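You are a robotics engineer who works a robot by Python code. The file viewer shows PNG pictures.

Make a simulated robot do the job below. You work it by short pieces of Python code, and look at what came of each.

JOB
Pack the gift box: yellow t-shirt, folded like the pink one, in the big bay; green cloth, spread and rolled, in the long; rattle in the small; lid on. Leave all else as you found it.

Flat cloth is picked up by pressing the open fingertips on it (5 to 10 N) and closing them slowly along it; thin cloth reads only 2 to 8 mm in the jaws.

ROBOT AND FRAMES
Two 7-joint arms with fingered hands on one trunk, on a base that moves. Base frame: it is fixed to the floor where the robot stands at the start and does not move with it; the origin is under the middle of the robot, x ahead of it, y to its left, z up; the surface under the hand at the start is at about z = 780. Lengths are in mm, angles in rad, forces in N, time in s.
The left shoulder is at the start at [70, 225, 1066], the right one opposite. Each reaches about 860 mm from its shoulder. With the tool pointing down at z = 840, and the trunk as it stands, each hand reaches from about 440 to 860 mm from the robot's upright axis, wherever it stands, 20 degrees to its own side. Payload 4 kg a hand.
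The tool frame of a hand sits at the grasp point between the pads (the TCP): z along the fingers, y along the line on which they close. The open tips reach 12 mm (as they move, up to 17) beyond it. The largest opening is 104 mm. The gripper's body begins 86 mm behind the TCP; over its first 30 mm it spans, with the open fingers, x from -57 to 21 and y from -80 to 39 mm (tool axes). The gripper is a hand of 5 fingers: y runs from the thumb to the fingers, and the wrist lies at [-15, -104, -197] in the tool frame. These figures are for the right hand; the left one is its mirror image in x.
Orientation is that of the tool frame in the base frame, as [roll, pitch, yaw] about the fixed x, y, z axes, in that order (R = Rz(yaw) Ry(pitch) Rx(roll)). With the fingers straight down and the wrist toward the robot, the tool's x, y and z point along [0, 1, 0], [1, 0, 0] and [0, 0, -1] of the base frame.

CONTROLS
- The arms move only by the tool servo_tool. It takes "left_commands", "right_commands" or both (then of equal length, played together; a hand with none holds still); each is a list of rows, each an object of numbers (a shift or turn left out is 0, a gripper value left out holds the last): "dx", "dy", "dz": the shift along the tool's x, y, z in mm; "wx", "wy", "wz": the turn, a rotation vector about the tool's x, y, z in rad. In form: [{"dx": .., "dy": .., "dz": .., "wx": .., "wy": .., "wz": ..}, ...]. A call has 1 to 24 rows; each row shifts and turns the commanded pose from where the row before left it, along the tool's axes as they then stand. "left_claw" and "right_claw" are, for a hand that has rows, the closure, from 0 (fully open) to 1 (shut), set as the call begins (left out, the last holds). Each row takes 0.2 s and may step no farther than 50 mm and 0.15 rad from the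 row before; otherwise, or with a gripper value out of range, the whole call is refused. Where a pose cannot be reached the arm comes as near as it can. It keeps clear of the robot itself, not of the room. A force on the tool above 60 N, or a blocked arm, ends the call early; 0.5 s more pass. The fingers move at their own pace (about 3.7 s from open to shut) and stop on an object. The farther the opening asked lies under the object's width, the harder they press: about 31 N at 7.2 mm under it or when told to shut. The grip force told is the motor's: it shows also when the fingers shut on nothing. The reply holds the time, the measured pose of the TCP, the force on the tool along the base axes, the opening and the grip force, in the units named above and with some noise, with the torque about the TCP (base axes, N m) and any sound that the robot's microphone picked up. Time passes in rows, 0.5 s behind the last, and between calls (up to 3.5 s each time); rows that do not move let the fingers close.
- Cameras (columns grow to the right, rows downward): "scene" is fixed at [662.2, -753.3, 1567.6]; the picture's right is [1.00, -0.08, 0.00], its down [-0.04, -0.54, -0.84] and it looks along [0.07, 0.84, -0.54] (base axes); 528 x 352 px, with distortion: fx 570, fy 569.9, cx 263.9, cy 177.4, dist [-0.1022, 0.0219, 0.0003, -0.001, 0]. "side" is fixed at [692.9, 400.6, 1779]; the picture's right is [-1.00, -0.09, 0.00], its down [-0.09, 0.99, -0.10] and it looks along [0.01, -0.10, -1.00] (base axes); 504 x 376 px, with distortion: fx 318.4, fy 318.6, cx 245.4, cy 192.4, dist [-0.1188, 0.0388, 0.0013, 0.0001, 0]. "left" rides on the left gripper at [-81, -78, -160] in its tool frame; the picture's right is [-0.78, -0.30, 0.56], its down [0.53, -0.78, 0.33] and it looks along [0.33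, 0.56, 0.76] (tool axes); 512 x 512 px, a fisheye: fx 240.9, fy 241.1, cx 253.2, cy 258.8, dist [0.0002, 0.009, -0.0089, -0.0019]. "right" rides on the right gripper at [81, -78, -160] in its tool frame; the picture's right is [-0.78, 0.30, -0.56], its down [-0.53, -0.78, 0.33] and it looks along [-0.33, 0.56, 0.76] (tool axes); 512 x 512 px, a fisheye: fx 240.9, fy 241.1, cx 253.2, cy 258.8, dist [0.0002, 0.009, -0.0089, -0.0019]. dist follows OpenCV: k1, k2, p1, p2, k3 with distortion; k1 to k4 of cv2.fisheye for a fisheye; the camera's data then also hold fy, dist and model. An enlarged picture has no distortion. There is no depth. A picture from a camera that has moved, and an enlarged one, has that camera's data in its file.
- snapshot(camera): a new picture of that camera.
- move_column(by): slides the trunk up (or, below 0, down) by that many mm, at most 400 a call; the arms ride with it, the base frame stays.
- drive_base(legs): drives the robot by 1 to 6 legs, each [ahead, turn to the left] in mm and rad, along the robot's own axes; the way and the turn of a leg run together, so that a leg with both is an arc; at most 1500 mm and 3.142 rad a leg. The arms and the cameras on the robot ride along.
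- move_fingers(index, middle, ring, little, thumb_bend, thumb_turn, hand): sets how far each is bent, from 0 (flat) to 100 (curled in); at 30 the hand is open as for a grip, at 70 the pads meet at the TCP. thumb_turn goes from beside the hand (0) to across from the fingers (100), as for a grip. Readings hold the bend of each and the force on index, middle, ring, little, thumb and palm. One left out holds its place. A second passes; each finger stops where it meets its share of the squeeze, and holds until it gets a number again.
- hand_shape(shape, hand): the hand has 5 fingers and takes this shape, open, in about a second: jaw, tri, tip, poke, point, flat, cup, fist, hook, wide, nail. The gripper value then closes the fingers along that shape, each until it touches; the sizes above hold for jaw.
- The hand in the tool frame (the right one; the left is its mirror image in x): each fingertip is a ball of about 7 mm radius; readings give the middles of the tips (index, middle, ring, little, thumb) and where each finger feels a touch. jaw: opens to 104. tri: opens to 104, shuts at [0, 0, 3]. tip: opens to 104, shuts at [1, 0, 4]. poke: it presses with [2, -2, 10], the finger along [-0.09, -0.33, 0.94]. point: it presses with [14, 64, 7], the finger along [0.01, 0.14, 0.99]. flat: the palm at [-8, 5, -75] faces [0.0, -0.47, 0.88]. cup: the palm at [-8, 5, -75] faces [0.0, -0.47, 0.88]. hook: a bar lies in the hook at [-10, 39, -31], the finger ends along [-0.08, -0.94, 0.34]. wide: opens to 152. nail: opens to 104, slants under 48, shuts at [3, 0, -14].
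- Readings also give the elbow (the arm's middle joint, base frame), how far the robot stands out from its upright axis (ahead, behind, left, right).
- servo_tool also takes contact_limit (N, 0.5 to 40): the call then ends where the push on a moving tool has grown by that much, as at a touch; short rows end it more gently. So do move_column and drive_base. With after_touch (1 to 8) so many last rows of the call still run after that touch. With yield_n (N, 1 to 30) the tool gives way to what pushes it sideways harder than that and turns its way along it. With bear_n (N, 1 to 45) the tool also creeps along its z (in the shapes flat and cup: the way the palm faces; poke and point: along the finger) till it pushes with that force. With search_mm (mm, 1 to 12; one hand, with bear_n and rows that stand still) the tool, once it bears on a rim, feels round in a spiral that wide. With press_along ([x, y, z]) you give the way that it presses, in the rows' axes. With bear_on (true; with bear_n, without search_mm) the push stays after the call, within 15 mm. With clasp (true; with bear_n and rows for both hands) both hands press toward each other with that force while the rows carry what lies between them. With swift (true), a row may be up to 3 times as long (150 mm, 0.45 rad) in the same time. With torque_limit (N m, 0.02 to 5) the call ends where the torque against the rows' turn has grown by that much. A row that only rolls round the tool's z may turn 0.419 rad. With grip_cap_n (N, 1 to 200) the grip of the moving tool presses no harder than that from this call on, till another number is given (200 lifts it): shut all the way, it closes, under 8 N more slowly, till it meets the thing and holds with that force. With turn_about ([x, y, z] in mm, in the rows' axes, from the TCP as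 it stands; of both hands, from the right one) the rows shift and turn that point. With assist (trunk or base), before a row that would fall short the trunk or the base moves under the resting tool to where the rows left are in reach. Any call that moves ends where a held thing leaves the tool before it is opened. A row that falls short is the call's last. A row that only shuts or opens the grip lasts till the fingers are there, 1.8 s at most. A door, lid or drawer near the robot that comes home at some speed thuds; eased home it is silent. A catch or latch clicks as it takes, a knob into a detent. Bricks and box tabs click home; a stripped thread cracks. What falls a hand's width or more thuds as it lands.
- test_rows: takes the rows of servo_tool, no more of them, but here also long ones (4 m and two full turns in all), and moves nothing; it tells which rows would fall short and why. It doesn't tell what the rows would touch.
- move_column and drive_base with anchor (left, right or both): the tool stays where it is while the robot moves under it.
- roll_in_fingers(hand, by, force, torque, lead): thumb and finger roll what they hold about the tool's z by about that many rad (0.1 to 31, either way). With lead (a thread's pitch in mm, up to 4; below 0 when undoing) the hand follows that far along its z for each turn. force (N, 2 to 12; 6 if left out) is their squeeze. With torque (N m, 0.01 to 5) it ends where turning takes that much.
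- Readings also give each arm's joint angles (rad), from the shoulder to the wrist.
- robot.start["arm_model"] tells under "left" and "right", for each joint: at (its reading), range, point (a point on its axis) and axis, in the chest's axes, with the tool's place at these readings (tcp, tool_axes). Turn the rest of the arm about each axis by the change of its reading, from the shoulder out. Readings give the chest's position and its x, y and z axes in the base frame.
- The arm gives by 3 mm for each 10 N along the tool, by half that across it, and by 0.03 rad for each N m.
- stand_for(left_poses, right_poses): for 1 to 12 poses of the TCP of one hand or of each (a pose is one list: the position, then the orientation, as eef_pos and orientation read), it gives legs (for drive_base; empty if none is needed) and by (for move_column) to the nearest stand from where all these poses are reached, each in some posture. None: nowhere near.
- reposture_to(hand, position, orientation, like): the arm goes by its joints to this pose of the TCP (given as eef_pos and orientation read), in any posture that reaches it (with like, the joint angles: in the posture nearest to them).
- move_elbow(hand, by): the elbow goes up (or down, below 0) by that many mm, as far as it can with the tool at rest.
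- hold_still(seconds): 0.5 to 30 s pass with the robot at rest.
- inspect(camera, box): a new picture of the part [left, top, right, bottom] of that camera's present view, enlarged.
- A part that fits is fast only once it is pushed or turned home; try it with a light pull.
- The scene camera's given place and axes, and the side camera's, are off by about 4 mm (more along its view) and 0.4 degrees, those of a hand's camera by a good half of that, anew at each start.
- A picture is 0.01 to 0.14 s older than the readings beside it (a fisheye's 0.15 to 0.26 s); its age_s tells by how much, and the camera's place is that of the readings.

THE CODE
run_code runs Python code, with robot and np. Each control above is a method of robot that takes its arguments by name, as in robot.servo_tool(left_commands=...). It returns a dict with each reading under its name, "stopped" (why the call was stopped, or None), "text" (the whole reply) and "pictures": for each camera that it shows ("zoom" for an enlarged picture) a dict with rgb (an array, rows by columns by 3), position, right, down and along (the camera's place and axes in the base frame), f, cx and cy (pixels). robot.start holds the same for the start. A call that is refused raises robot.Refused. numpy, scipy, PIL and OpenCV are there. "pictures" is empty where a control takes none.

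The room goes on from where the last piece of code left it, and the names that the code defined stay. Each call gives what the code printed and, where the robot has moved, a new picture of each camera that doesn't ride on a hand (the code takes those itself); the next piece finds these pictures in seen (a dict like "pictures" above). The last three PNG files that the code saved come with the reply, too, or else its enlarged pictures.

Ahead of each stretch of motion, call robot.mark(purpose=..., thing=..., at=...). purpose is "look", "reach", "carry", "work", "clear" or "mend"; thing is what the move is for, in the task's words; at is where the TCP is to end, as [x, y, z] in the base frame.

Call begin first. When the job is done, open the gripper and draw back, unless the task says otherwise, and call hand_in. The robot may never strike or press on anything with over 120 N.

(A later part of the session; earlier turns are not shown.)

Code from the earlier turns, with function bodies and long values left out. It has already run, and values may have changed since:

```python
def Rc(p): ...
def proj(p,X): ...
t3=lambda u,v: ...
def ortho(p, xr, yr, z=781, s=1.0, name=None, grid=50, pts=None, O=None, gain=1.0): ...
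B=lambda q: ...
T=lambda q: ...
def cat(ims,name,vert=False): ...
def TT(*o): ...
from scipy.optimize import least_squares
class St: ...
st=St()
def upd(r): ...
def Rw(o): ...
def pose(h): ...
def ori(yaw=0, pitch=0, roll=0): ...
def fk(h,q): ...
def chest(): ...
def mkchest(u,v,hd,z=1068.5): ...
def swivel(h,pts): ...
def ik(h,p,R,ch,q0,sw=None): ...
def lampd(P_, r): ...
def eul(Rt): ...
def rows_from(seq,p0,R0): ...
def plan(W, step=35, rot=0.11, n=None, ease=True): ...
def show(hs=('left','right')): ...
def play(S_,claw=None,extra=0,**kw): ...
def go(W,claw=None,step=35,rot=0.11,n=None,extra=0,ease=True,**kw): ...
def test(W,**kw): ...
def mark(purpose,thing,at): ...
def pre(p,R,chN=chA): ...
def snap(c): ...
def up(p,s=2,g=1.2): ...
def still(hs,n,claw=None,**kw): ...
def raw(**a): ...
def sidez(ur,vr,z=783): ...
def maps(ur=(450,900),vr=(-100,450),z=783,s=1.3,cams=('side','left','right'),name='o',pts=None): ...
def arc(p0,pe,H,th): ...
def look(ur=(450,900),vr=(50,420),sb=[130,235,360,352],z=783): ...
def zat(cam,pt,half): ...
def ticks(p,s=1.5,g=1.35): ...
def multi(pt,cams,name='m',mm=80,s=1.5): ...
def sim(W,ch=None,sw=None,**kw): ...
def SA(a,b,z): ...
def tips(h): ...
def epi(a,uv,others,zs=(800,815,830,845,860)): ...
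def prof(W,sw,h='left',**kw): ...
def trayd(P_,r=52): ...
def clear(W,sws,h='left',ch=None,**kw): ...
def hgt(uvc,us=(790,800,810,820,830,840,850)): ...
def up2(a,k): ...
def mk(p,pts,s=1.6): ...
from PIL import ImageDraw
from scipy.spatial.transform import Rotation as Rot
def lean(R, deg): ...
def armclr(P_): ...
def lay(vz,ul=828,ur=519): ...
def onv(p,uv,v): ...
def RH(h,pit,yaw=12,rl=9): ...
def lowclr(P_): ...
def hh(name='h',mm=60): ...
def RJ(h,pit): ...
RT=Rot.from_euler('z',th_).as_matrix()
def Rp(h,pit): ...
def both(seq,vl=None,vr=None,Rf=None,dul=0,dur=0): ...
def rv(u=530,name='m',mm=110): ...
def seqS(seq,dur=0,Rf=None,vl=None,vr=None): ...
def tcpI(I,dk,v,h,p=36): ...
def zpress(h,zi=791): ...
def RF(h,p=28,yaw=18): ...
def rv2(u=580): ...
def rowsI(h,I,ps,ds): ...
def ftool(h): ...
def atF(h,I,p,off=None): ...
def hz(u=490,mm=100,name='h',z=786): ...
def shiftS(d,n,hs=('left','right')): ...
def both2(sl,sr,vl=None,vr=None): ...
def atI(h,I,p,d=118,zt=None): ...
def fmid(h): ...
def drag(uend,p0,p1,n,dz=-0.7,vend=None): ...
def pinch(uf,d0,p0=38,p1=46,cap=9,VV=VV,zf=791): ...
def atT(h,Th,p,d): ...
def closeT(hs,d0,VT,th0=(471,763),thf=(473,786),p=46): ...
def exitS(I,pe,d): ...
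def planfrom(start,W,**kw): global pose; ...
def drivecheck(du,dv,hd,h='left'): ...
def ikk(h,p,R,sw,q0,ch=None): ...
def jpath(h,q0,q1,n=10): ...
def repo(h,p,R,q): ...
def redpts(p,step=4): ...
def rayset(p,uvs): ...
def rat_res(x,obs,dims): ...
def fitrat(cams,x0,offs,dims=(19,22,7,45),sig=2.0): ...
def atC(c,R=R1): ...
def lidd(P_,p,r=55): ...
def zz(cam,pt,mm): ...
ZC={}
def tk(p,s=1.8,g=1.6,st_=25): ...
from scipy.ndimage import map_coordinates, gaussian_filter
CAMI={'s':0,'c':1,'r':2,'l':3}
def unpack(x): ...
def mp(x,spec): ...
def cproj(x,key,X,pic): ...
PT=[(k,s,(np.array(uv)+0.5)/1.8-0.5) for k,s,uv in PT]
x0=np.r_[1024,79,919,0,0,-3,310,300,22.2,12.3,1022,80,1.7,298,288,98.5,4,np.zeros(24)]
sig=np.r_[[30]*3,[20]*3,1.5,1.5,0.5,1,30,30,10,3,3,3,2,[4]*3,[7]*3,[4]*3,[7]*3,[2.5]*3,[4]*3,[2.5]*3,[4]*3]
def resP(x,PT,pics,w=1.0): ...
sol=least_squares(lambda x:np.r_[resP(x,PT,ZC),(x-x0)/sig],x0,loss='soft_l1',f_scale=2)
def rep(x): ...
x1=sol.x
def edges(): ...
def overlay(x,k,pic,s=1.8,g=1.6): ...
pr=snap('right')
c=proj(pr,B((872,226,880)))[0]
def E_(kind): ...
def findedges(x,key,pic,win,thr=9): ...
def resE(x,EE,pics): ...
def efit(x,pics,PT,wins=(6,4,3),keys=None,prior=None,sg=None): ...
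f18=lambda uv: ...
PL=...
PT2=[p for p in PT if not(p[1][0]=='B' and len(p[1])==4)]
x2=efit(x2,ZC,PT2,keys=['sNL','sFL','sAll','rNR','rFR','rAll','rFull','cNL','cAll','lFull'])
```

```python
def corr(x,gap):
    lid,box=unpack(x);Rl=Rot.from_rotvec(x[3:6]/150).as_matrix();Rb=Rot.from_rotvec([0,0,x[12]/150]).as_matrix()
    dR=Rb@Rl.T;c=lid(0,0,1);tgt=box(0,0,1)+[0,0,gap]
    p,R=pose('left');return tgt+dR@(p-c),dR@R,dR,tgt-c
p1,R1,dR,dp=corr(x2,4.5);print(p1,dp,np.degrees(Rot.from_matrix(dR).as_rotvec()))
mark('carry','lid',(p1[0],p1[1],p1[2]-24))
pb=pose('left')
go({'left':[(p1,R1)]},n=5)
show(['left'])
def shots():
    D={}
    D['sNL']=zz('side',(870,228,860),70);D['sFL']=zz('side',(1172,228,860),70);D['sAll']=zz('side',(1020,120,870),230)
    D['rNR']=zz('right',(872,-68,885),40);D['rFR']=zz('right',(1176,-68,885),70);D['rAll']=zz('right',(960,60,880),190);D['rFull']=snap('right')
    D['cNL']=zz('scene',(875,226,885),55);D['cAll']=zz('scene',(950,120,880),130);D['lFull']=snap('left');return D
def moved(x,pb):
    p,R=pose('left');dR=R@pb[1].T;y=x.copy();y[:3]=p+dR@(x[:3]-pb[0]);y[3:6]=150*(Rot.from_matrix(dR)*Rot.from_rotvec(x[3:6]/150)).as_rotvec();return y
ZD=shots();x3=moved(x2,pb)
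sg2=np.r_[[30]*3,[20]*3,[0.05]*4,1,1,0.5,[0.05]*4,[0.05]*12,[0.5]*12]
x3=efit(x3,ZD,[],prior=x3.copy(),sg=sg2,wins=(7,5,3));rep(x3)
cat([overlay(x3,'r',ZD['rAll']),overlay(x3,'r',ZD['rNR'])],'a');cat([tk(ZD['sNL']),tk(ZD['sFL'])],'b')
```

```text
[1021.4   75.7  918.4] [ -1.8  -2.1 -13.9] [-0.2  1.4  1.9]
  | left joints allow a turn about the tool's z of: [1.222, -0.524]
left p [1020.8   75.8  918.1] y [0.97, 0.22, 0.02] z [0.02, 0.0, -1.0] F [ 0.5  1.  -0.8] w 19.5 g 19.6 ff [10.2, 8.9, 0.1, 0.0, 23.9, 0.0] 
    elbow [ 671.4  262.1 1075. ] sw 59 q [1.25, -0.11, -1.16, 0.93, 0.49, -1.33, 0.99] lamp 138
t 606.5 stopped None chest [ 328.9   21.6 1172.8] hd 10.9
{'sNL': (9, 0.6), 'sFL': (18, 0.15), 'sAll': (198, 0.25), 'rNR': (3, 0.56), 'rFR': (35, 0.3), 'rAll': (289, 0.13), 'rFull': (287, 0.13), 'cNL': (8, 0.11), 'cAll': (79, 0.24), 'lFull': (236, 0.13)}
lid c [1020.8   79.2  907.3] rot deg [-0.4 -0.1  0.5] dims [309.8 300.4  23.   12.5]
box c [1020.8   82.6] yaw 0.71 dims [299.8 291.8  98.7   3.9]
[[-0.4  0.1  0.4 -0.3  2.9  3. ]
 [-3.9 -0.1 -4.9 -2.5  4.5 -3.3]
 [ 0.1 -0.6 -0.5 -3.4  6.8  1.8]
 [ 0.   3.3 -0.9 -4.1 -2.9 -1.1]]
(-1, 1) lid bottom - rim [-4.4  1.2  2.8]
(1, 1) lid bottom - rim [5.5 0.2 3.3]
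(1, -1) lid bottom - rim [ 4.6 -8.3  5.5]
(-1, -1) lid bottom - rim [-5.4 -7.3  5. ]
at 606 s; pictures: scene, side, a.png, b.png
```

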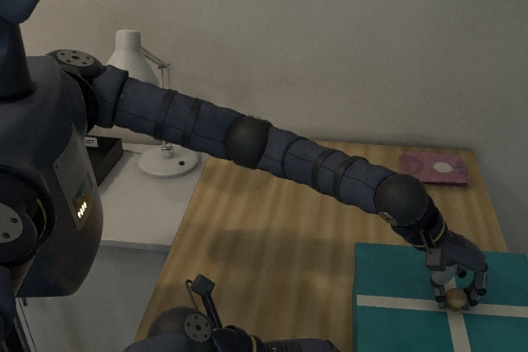

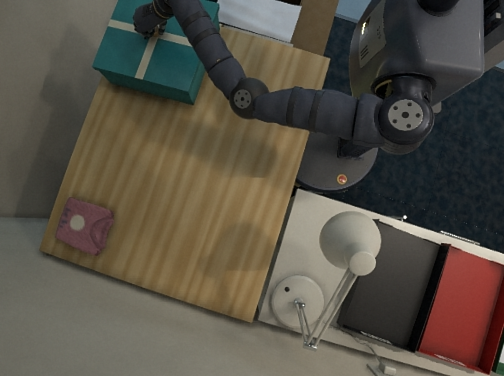

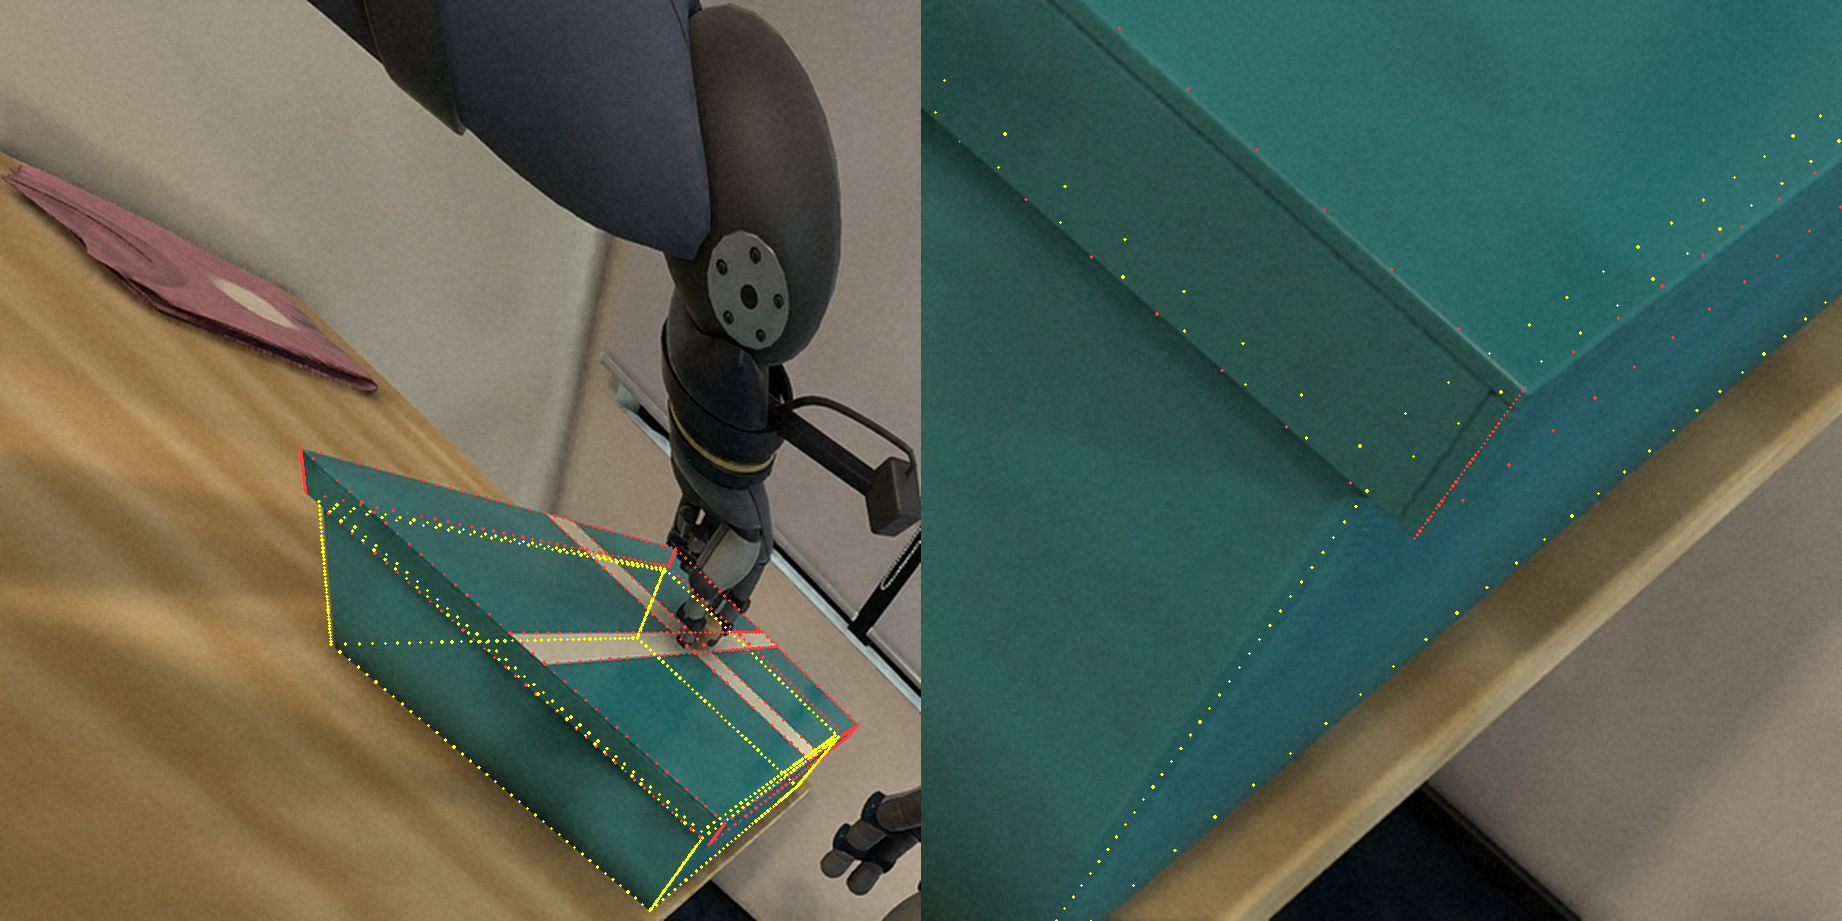

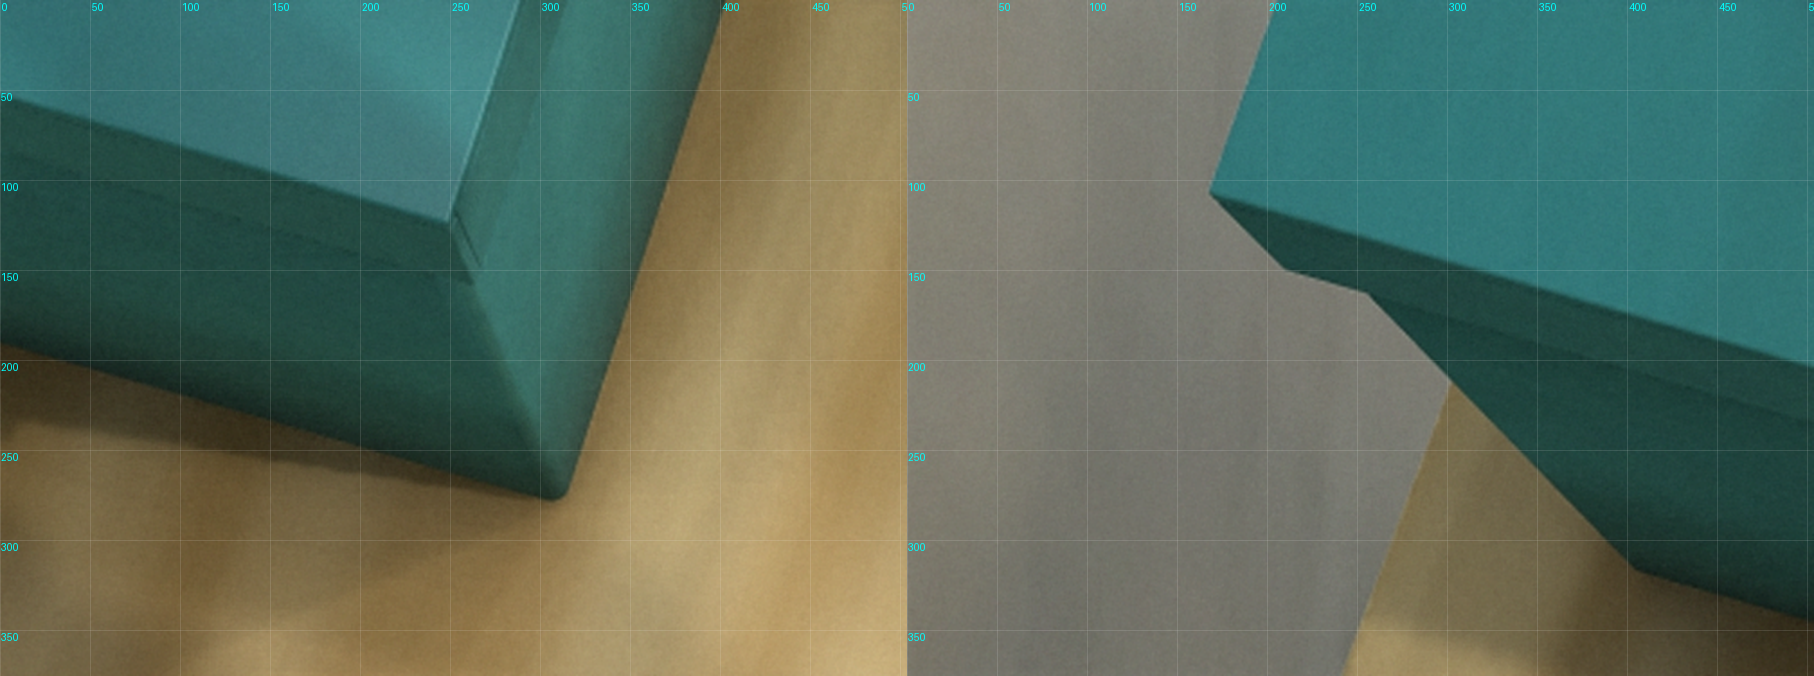

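```python
def manE(x,key,pic,a,b,uvs):
    A,Bb=mp(x,a),mp(x,b);ts=np.linspace(0,1,600);uv=cproj(x,key,A+np.outer(ts,Bb-A),pic);o=[]
    for q in uvs:
        q=f18(q);k=min(np.linalg.norm(uv-q,axis=1).argmin(),598);d=uv[k+1]-uv[k];d/=np.linalg.norm(d);o.append((a,b,ts[k],q,np.array([-d[1],d[0]])))
    return o
def fitD(x,D,extraPT=[]):
    pr_=x.copy();pr_[13:15]=299.5,290.0;pr_[17:]=x2[17:]*0.5
    sg=np.r_[[30]*3,[20]*3,0.3,0.3,0.3,0.2,10,10,5,0.5,0.4,1,0.5,[3]*3,[5]*3,[3]*3,[5]*3,[2.5]*3,[4]*3,[2.5]*3,[4]*3]
    for w in (5,3,3):
        EE={k:findedges(x,k,D[k],w) for k in D}
        EE['sNL']+=3*(manE(x,'sNL',D['sNL'],('B',-1,1,0),('B',1,1,0),[(0,342),(300,428),(530,494)])+manE(x,'sNL',D['sNL'],('B',-1,-1,0),('B',-1,1,0),[(722,0),(641,256),(572,478)]))
        EE['sFL']+=3*manE(x,'sFL',D['sFL'],('B',-1,1,0),('B',1,1,0),[(745,576),(905,621)])
        x=least_squares(lambda x:np.r_[resE(x,EE,D)*0.8,resP(x,extraPT,D,2),(x-pr_)/sg],x,loss='soft_l1',f_scale=1.0).x
    print({k:(len(E),round(float(np.median(abs(resE(x,{k:E},D)))),2)) for k,E in EE.items() if E});return x
PD=[('rNR',('L',-1,-1,0),f18((1527-921,392))),('rNR',('L',-1,-1,1),f18((1417-921,538))),('sFL',('L',1,1,0),f18((1210-907,193))),('sFL',('L',1,1,1),f18((1285-907,270))),('sNL',('L',-1,1,0),f18((448,223))),('sNL',('L',-1,1,1),f18((472,285)))]
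x4=fitD(x3,ZD,PD);rep(x4)
cat([overlay(x4,'s',ZD['sNL']),overlay(x4,'s',ZD['sFL'])],'a')
ZD['rNRb']=zz('right',(872,-66,830),70)
cat([overlay(x4,'r',ZD['rNRb']),overlay(x4,'r',ZD['rFR'])],'b')
```

```text
{'sNL': (27, 0.31), 'sFL': (24, 0.12), 'sAll': (196, 0.36), 'rNR': (2, 0.07), 'rFR': (35, 0.36), 'rAll': (291, 0.13), 'rFull': (291, 0.13), 'cNL': (8, 0.01), 'cAll': (79, 0.2), 'lFull': (236, 0.12)}
lid c [1020.5   77.7  906.3] rot deg [-0.6 -0.   0.6] dims [309.8 300.5  22.7  12.5]
box c [1019.8   79.8] yaw 0.66 dims [299.5 289.8  98.7   3.9]
[[ 1.1 -0.7  1.5  0.1 -0.7  2. ]
 [-2.  -0.3 -3.2 -0.1  1.2 -3.9]
 [ 0.1 -1.6 -0.5 -1.2  4.9  1.8]
 [-0.1  2.5 -1.4 -0.3 -5.8 -1.5]]
(-1, 1) lid bottom - rim [-4.2  3.3  1.8]
(1, 1) lid bottom - rim [6.  2.9 1.9]
(1, -1) lid bottom - rim [ 5.7 -7.8  4.9]
(-1, -1) lid bottom - rim [-4.6 -7.5  4.8]
at 606 s; pictures: a.png, b.png
```

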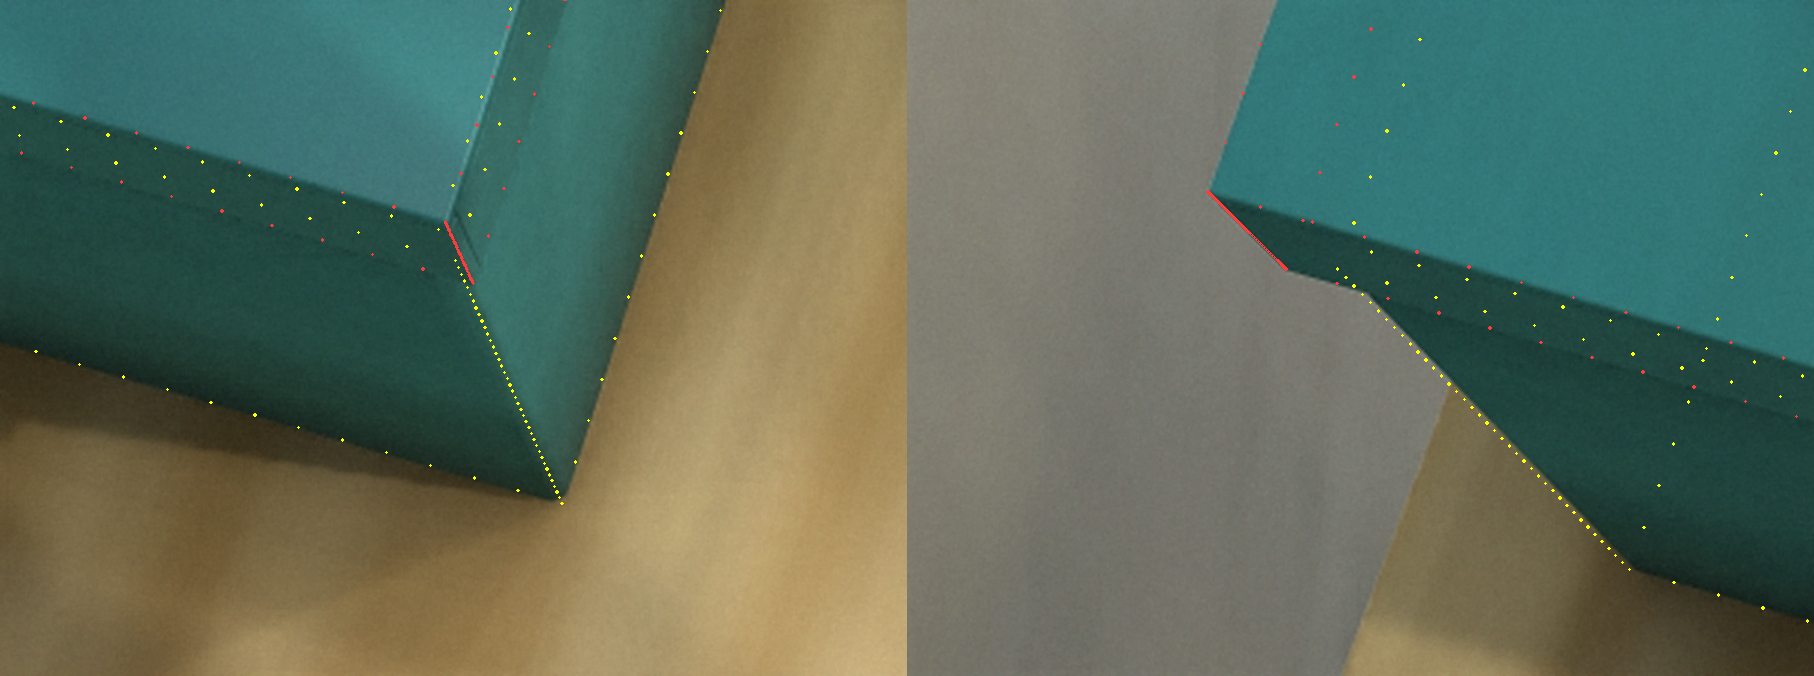

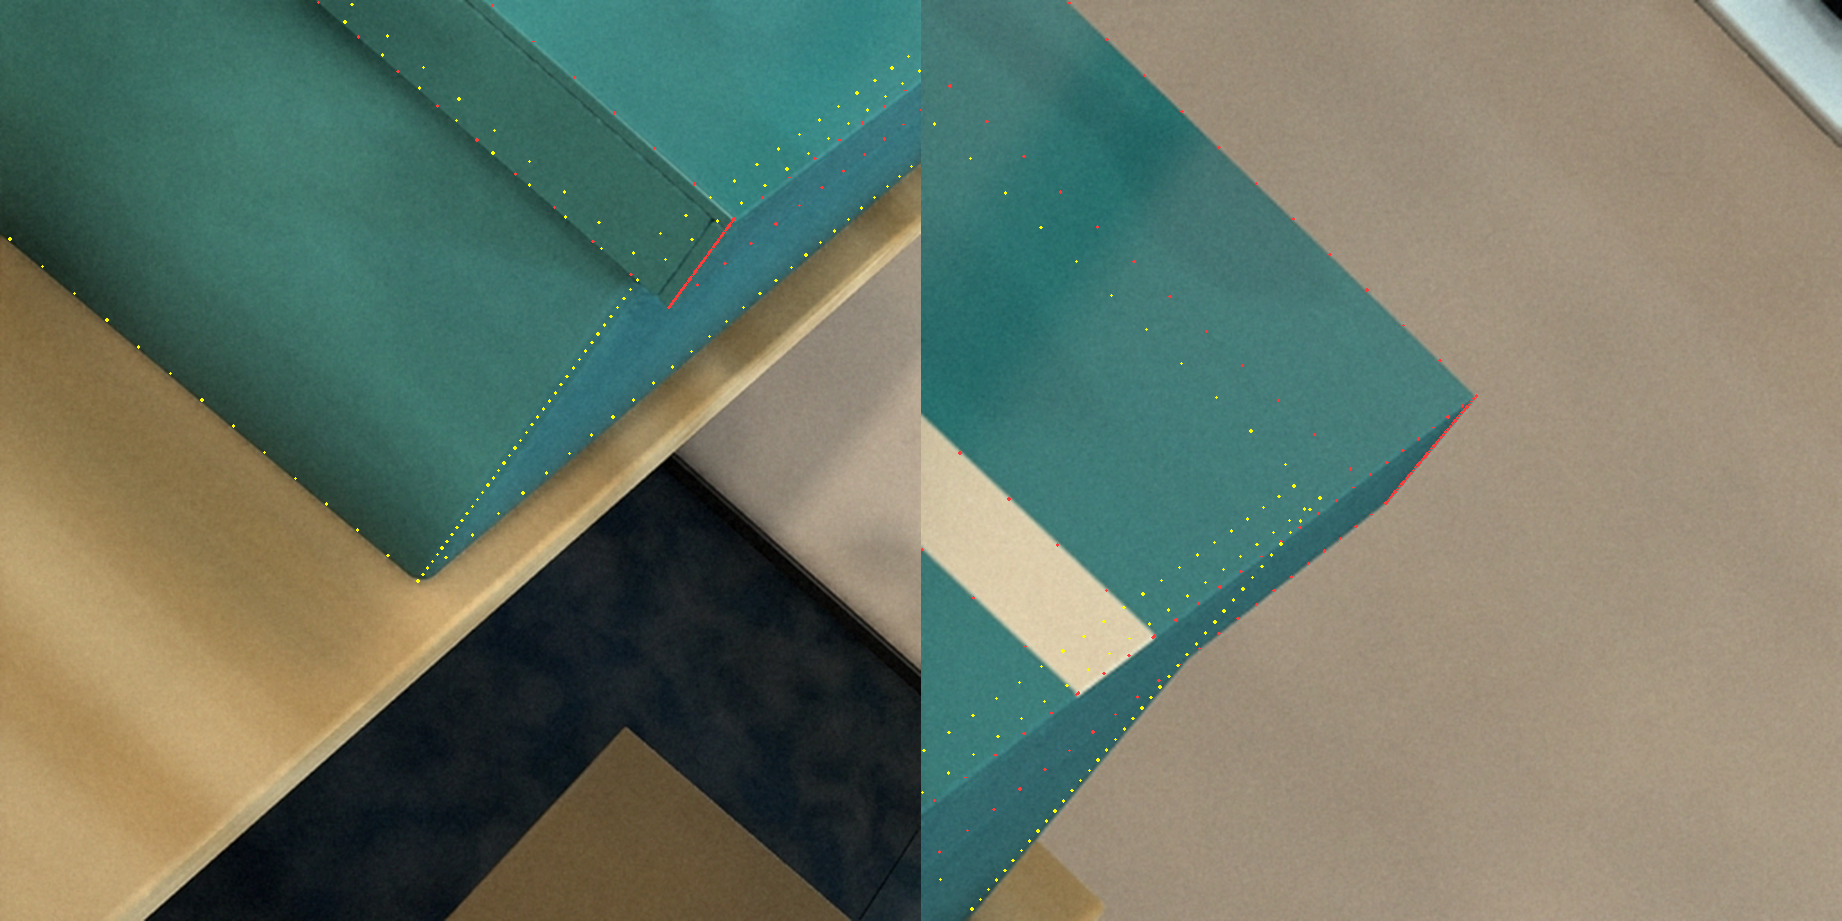

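```python
p,R=pose('left');lid_,box_=unpack(x4);c=lid_(0,0,1)
dR=Rot.from_rotvec(np.radians([0.45,0,0.05])).as_matrix()
p1=c+[-0.6,1.8,-0.5]+dR@(p-c);R1=dR@R
mark('carry','lid',p1+[0,0,-23.5])
S_={'left':[(p1,R1),(p1+[0,0,-1],R1)]+[(p1+[0,0,-1-2.4*k],R1) for k in range(1,11)]}
pb=pose('left')
play(S_,contact_limit=7)
show(['left']);print(pose('left')[0]-pb[0],st.r['left_touch'],st.r['left_wrist_torque'])
ZE=shots();x5=moved(x4,pb)
cat([overlay(x5,'r',ZE['rAll']),overlay(x5,'s',ZE['sAll'])],'a')
```

```text
STOPPED stopped in row 12 (left hand): the force on the tool changed by as much as was asked; the commanded pose now lies on the row's line, as far along as the tool got
  | left joints allow a turn about the tool's z of: [1.222, -0.524]
  | stopped in row 12 (left hand): the force on the tool changed by as much as was asked; the commanded pose now lies on the row's line, as far along as the tool got
left p [1020.1   77.1  895.7] y [0.97, 0.23, 0.02] z [0.02, 0.01, -1.0] F [0.9 0.2 2.1] w 19.4 g 19.8 ff [10.5, 8.8, 0.0, 0.0, 26.3, 0.1] 
    elbow [ 679.5  272.  1109. ] sw 81 q [1.38, -0.08, -1.51, 0.9, 0.76, -1.2, 1.16] lamp 139
t 609.7 stopped stopped in row 12 (left hand): the force on the tool changed by as much as was asked; the commanded pose now lies on the row's line, as far along as the tool got chest [ 328.7   21.4 1172.9] hd 10.9
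[ -0.7   1.3 -22.4] [[-8.3, 17.0, -4.7], [6.8, 11.0, 2.9], None, None, [-0.9, -14.9, -0.9]] [-0.06, 0.32, -0.06]
at 610 s; pictures: scene, side, a.png
```

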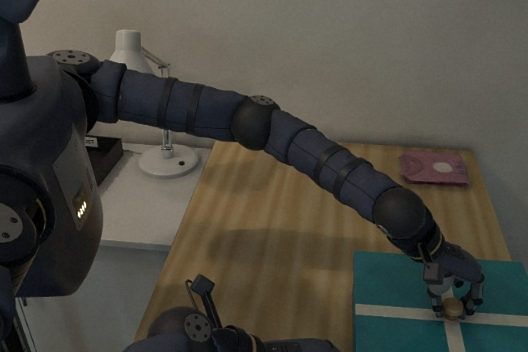

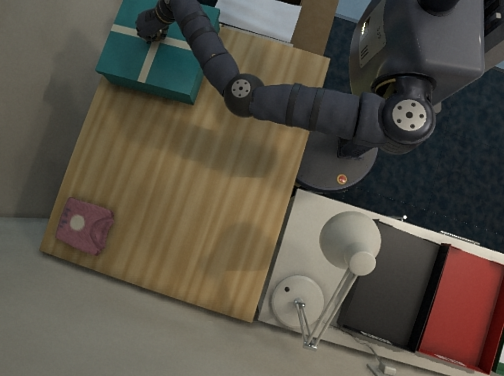

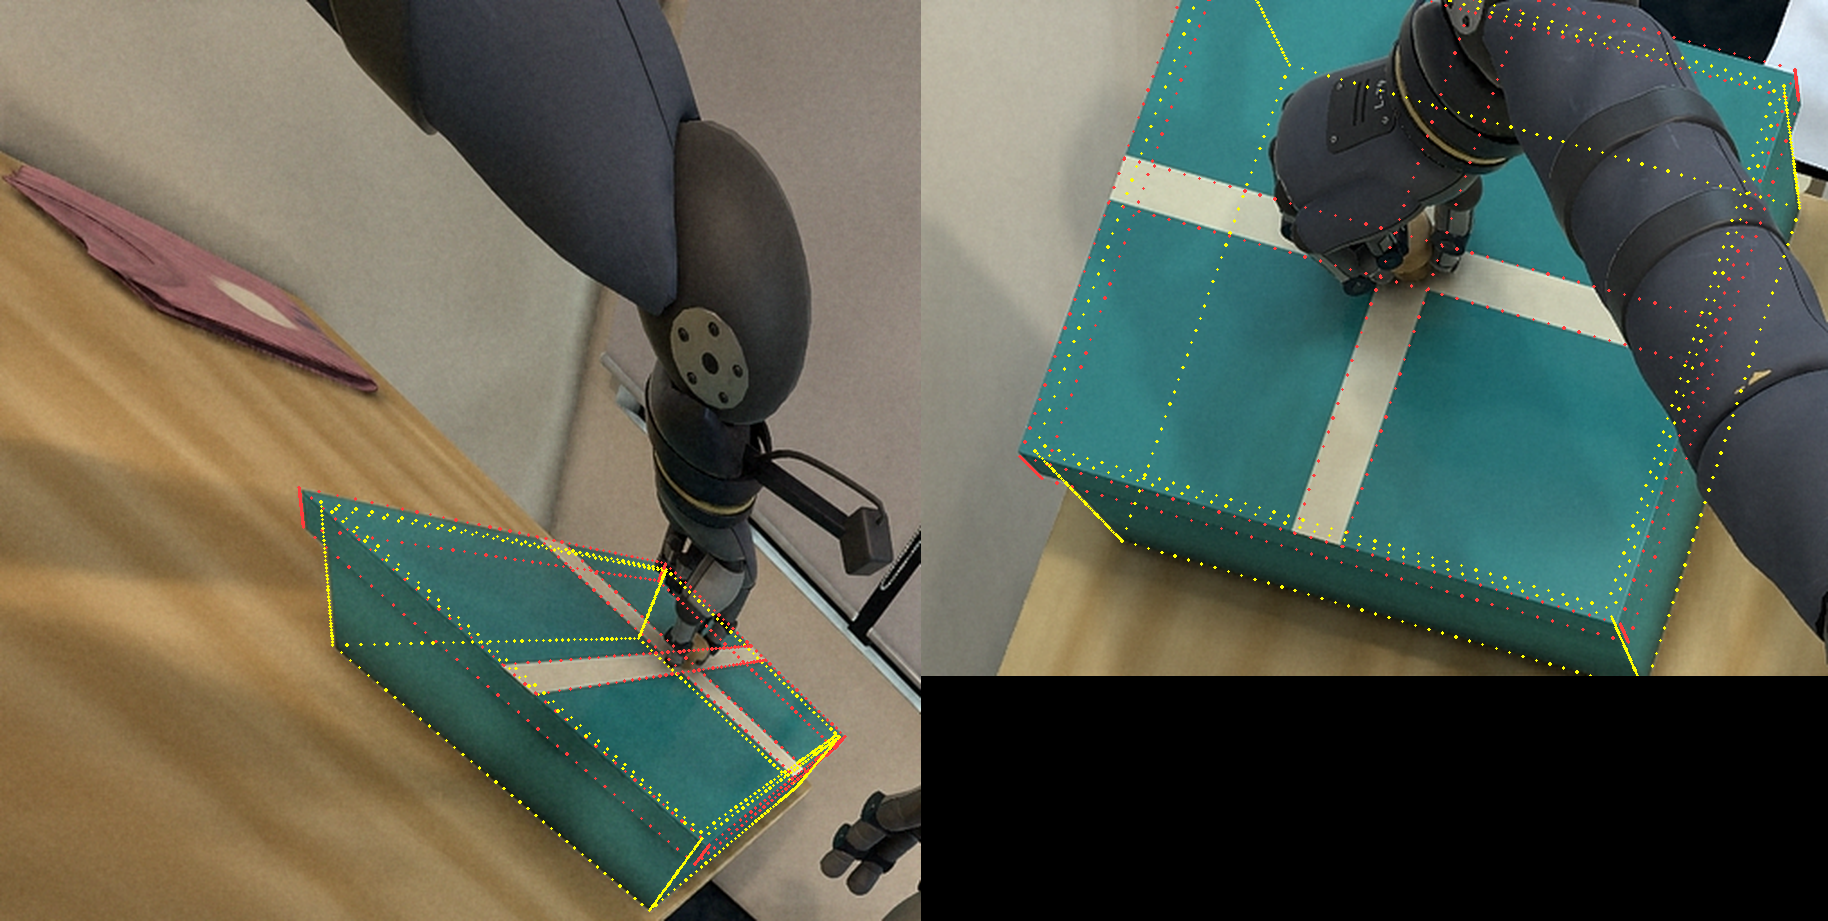

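```python
mark('work','lid',pose('left')[0]+[0,0,-2])
r=still(['left'],10,bear_n=15)
show(['left']);print(st.r['left_touch'],st.r.get('left_mean force'));print(tips('left').round(1))
ZF=shots()
pr_=x5.copy()
x6=fitD(x5,ZF);rep(x6)
```

```text
left p [1020.5   77.1  894.7] y [0.97, 0.23, 0.02] z [0.02, 0.01, -1.0] F [ 0.4  0.7 13.7] w 20.0 g 20.1 ff [11.1, 10.4, 0.0, 0.1, 33.7, 0.0] 
    elbow [ 679.   269.8 1108. ] sw 81 q [1.38, -0.08, -1.5, 0.89, 0.76, -1.19, 1.15] lamp 139
t 612.0 stopped None chest [ 327.    21.4 1173. ] hd 10.9
[[-6.9, 17.0, -4.0], [6.6, 10.2, 3.7], None, None, [-2.5, -17.0, 1.8]] [0.88, 0.09, 12.02]
[[1037.8   73.   891.6]
 [1031.7   89.5  890.8]
 [1008.5   99.3  960.9]
 [1004.6  111.   966.1]
 [1005.5   73.3  892.3]]
{'sNL': (29, 0.27), 'sFL': (24, 0.39), 'sAll': (202, 0.24), 'rFR': (29, 0.15), 'rAll': (282, 0.13), 'rFull': (289, 0.14), 'cNL': (9, 0.02), 'cAll': (90, 0.2), 'lFull': (236, 0.13)}
lid c [1020.5   79.1  883. ] rot deg [-0.1 -0.   0.5] dims [309.7 300.6  22.8  12.4]
box c [1020.1   80.1] yaw 0.67 dims [299.5 290.   98.7   3.9]
[[ 0.1 -0.8  0.9 -0.1  0.5  1.5]
 [-2.2 -1.3 -2.8 -0.5  0.9 -3.4]
 [ 0.4 -1.2 -0.1 -2.8  4.6  2.3]
 [ 0.2  2.6 -1.9 -0.7 -4.4 -0.9]]
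(-1, 1) lid bottom - rim [ -4.4   4.6 -20.3]
(1, 1) lid bottom - rim [  5.8   4.  -20.2]
(1, -1) lid bottom - rim [  5.2  -6.6 -19.7]
(-1, -1) lid bottom - rim [ -5.   -6.  -19.9]
at 612 s; pictures: scene, side, 1599_zoom.png, 1601_zoom.png, 1602_zoom.png
```

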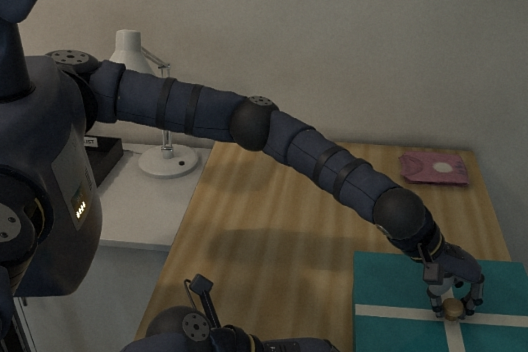

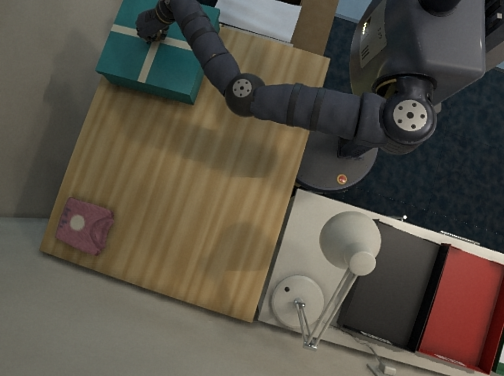

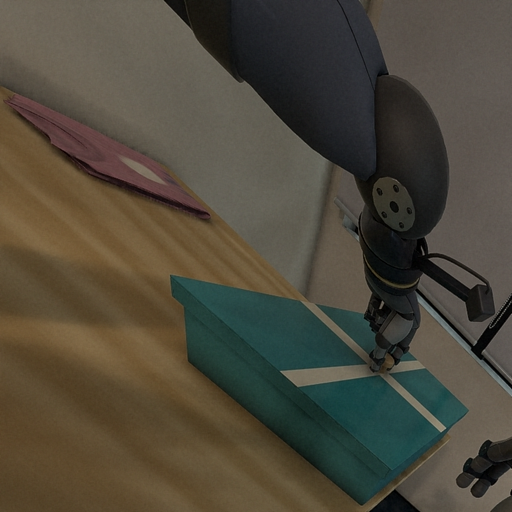

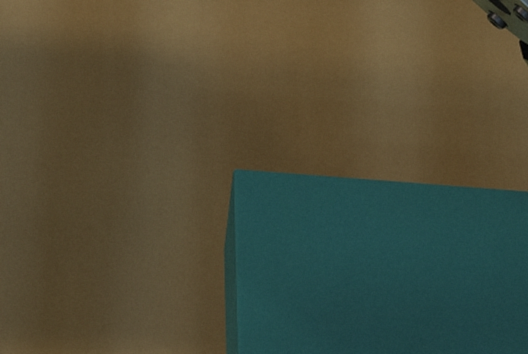

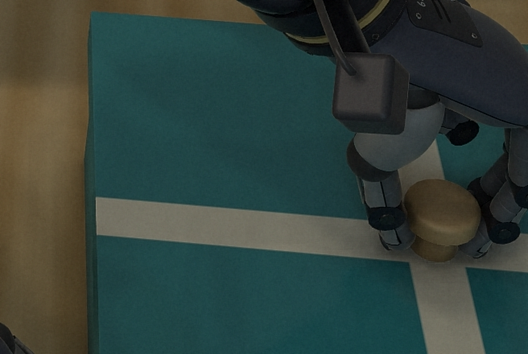

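```python
show()
p,R=pose('left')
W={'left':[(p+[0,0,45],R),((960,100,985),R),((865,135,1005),ori(8,5,0))]}
clear(W,[70,85,100],step=30);test(W,step=30);
```

```text
left p [1020.5   77.1  894.7] y [0.97, 0.23, 0.02] z [0.02, 0.01, -1.0] F [ 0.4  0.7 13.7] w 20.0 g 20.1 ff [11.1, 10.4, 0.0, 0.1, 33.7, 0.0] 
    elbow [ 679.   269.8 1108. ] sw 81 q [1.38, -0.08, -1.5, 0.89, 0.76, -1.19, 1.15] lamp 139
right p [ 819.1 -152.5  953.5] y [0.9, 0.26, 0.34] z [0.32, 0.1, -0.94] F [ 0.7 -0.3  0.8] w 42.6 g 0.1 ff [0.0, 0.0, 0.0, 0.0, 0.0, 0.0] 
    elbow [ 549.4 -497.4 1145. ] sw 94 q [1.01, 1.46, -1.31, 2.51, 0.34, -1.0, 1.32] lamp 575
t 612.0 stopped None chest [ 327.    21.4 1173. ] hd 10.9
sw,lamp,low,-err [(70, 99.0, 263.0, -0.0), (85, 105.0, 277.0, -0.0), (100, 119.0, 277.0, -0.0)] q [1.76, 0.4, -1.71, 1.88, 0.98, -1.38, 1.53]
9 rows: every row is in reach
left fingertips at the last pose, as now bent (base frame): [[890.0, -55.0, 996.0], [889.0, -38.0, 995.0], [865.0, -20.0, 1063.0], [864.0, -8.0, 1068.0], [858.0, -45.0, 994.0]]
at 612 s; pictures: scene, side
```

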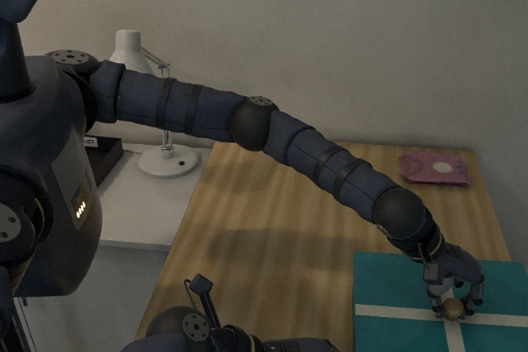

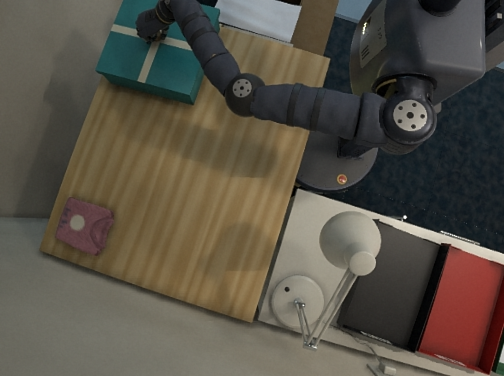

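```python
p,R=pose('left');ps=p+[0,0,5]
mark('clear','lid',(865,135,1005))
S2=planfrom({'left':(ps,R)},{'left':[(p+[0,0,52],R),((960,100,988),R),((865,135,1008),ori(8,5,0))]},step=26)
seq=[(p+[0,0,3],R)]+[(ps,R)]*7+S2['left']
play({'left':seq,'right':[pose('right')]*len(seq)},claw={'left':0.0,'right':0.0})
show()
ZG={'sNL':zz('side',(870,228,860),70),'sFL':zz('side',(1172,228,860),70),'sAll':zz('side',(1020,120,870),230),'rAll':zz('right',(960,60,880),190),'rFull':snap('right'),'cAll':zz('scene',(950,120,880),130)}
x7=fitD(x6,ZG);rep(x7)
a=snap('scene');b=snap('side')
cat([up(a,1.8,1.2),up(b,1.8,1.2)],'all');cat([up(ZG['rAll'],1.7,1.5),up(snap('left'),1.7,1.3)],'fin')
```

```text
| left joints allow a turn about the tool's z of: [3.84, -1.92]
  | right joints allow a turn about the tool's z of: [0.0, -0.524]
left p [ 864.7  136.  1000.6] y [0.99, 0.14, 0.09] z [0.09, 0.02, -1.0] F [ 0.5 -0.1  0.3] w 103.0 g 0.0 ff [0.0, 0.0, 0.0, 0.0, 0.1, 0.1] 
    elbow [ 638.3  423.7 1146. ] sw 83 q [1.48, 0.4, -1.43, 1.9, 0.8, -1.58, 1.38] lamp 103
right p [ 820.1 -152.4  952.9] y [0.91, 0.26, 0.33] z [0.32, 0.1, -0.94] F [-0.1 -0.8  0.9] w 97.8 g 0.0 ff [0.0, 0.1, 0.0, 0.0, 0.1, 0.0] 
    elbow [ 549.4 -497.4 1146. ] sw 94 q [1.01, 1.46, -1.31, 2.51, 0.34, -1.0, 1.33] lamp 575
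t 616.2 stopped None chest [ 328.5   21.7 1173.9] hd 10.9
{'sNL': (29, 0.26), 'sFL': (24, 0.34), 'sAll': (257, 0.14), 'rAll': (310, 0.13), 'rFull': (313, 0.12), 'cAll': (148, 0.13)}
lid c [1020.5   79.6  884.4] rot deg [-0.1 -0.1  0.6] dims [309.6 300.6  22.8  12.4]
box c [1020.6   80.3] yaw 0.69 dims [299.5 290.1  98.7   3.9]
[[ 0.1  0.2  1.3  0.7  0.5  0.9]
 [-1.7 -0.7 -2.9 -0.7  1.9 -4.2]
 [ 0.3 -1.2  1.3 -3.   3.9  2.6]
 [ 0.   1.6 -0.4 -2.1 -1.4 -0.6]]
(-1, 1) lid bottom - rim [ -4.8   4.8 -19. ]
(1, 1) lid bottom - rim [  5.3   4.2 -18.6]
(1, -1) lid bottom - rim [  4.7  -6.4 -18.2]
(-1, -1) lid bottom - rim [ -5.4  -5.7 -18.6]
at 621 s; pictures: scene, side, all.png, fin.png
```

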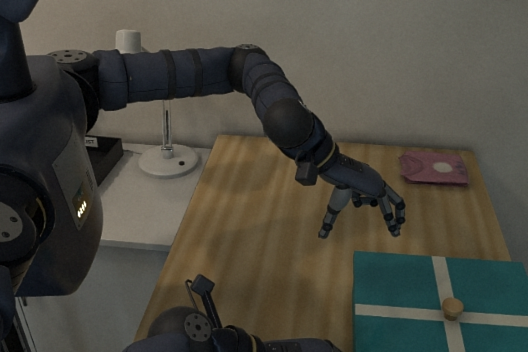

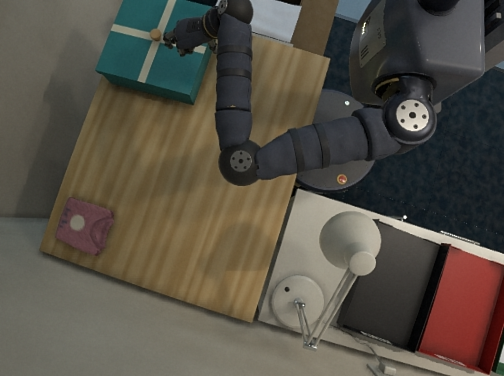

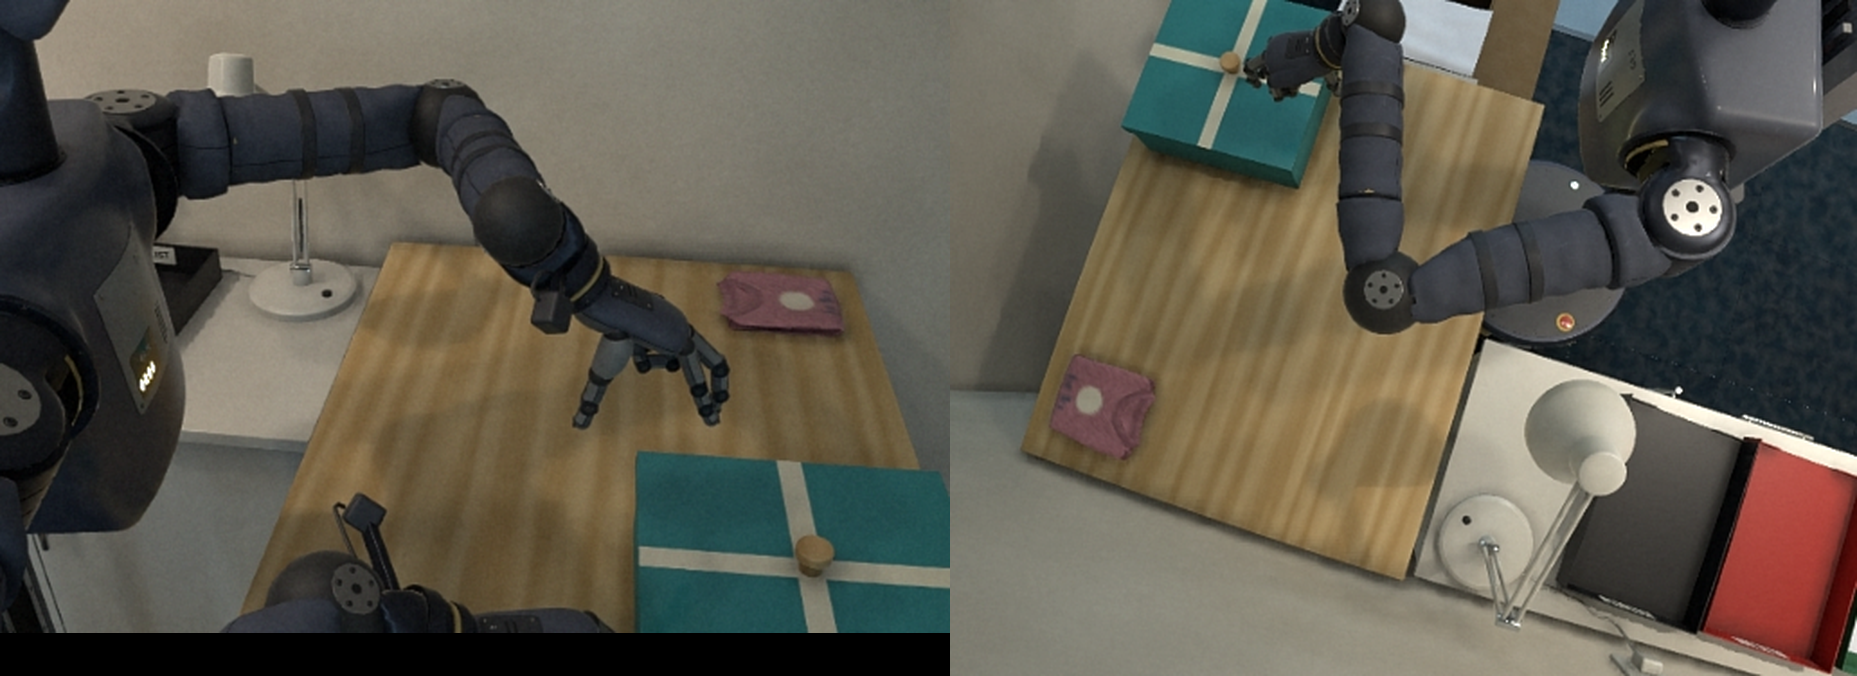

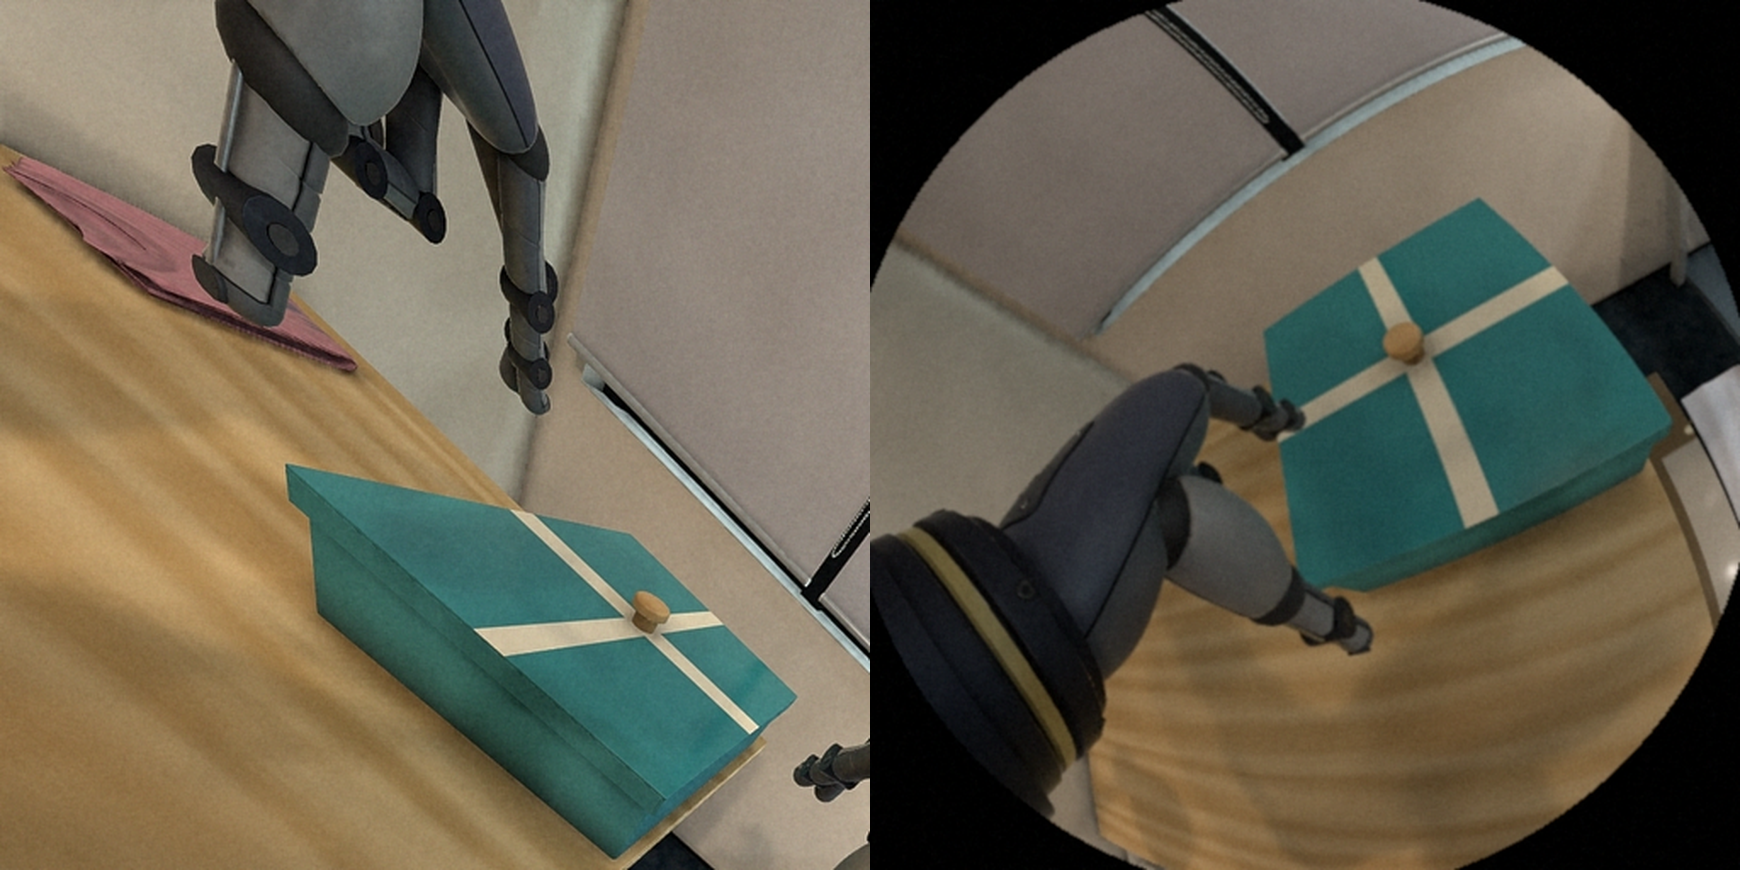

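```python
for k in ('sFL','sNL','cAll'):
    a=ZF[k]['rgb'].astype(np.float32).mean(2);b=ZG[k]['rgb'].astype(np.float32).mean(2)
    print(k,a.shape,b.shape,np.abs(a-b).mean().round(2))
def red(p):
    r=p['rgb'].astype(float);return r[...,0]/(r.sum(2)+1)
a=red(ZF['sFL']);b=red(ZG['sFL'])
for row in (30,70,125):
    print(row,[int(np.argmax(gaussian_filter(m,1.5)[row]<0.27)) for m in (a,b)])
for col in (215,235):
    print(col,[int(np.argmax(gaussian_filter(m,1.5)[110:,col]>0.27))+110 for m in (a,b)])
cat([tk(ZF['sFL']),tk(ZG['sFL'])],'a')
```

```text
sFL (376, 504) (376, 504) 1.65
sNL (376, 504) (376, 504) 2.46
cAll (354, 528) (354, 528) 13.3
30 [253, 252]
70 [238, 237]
125 [218, 217]
215 [110, 110]
235 [180, 179]
at 621 s; pictures: a.png
```

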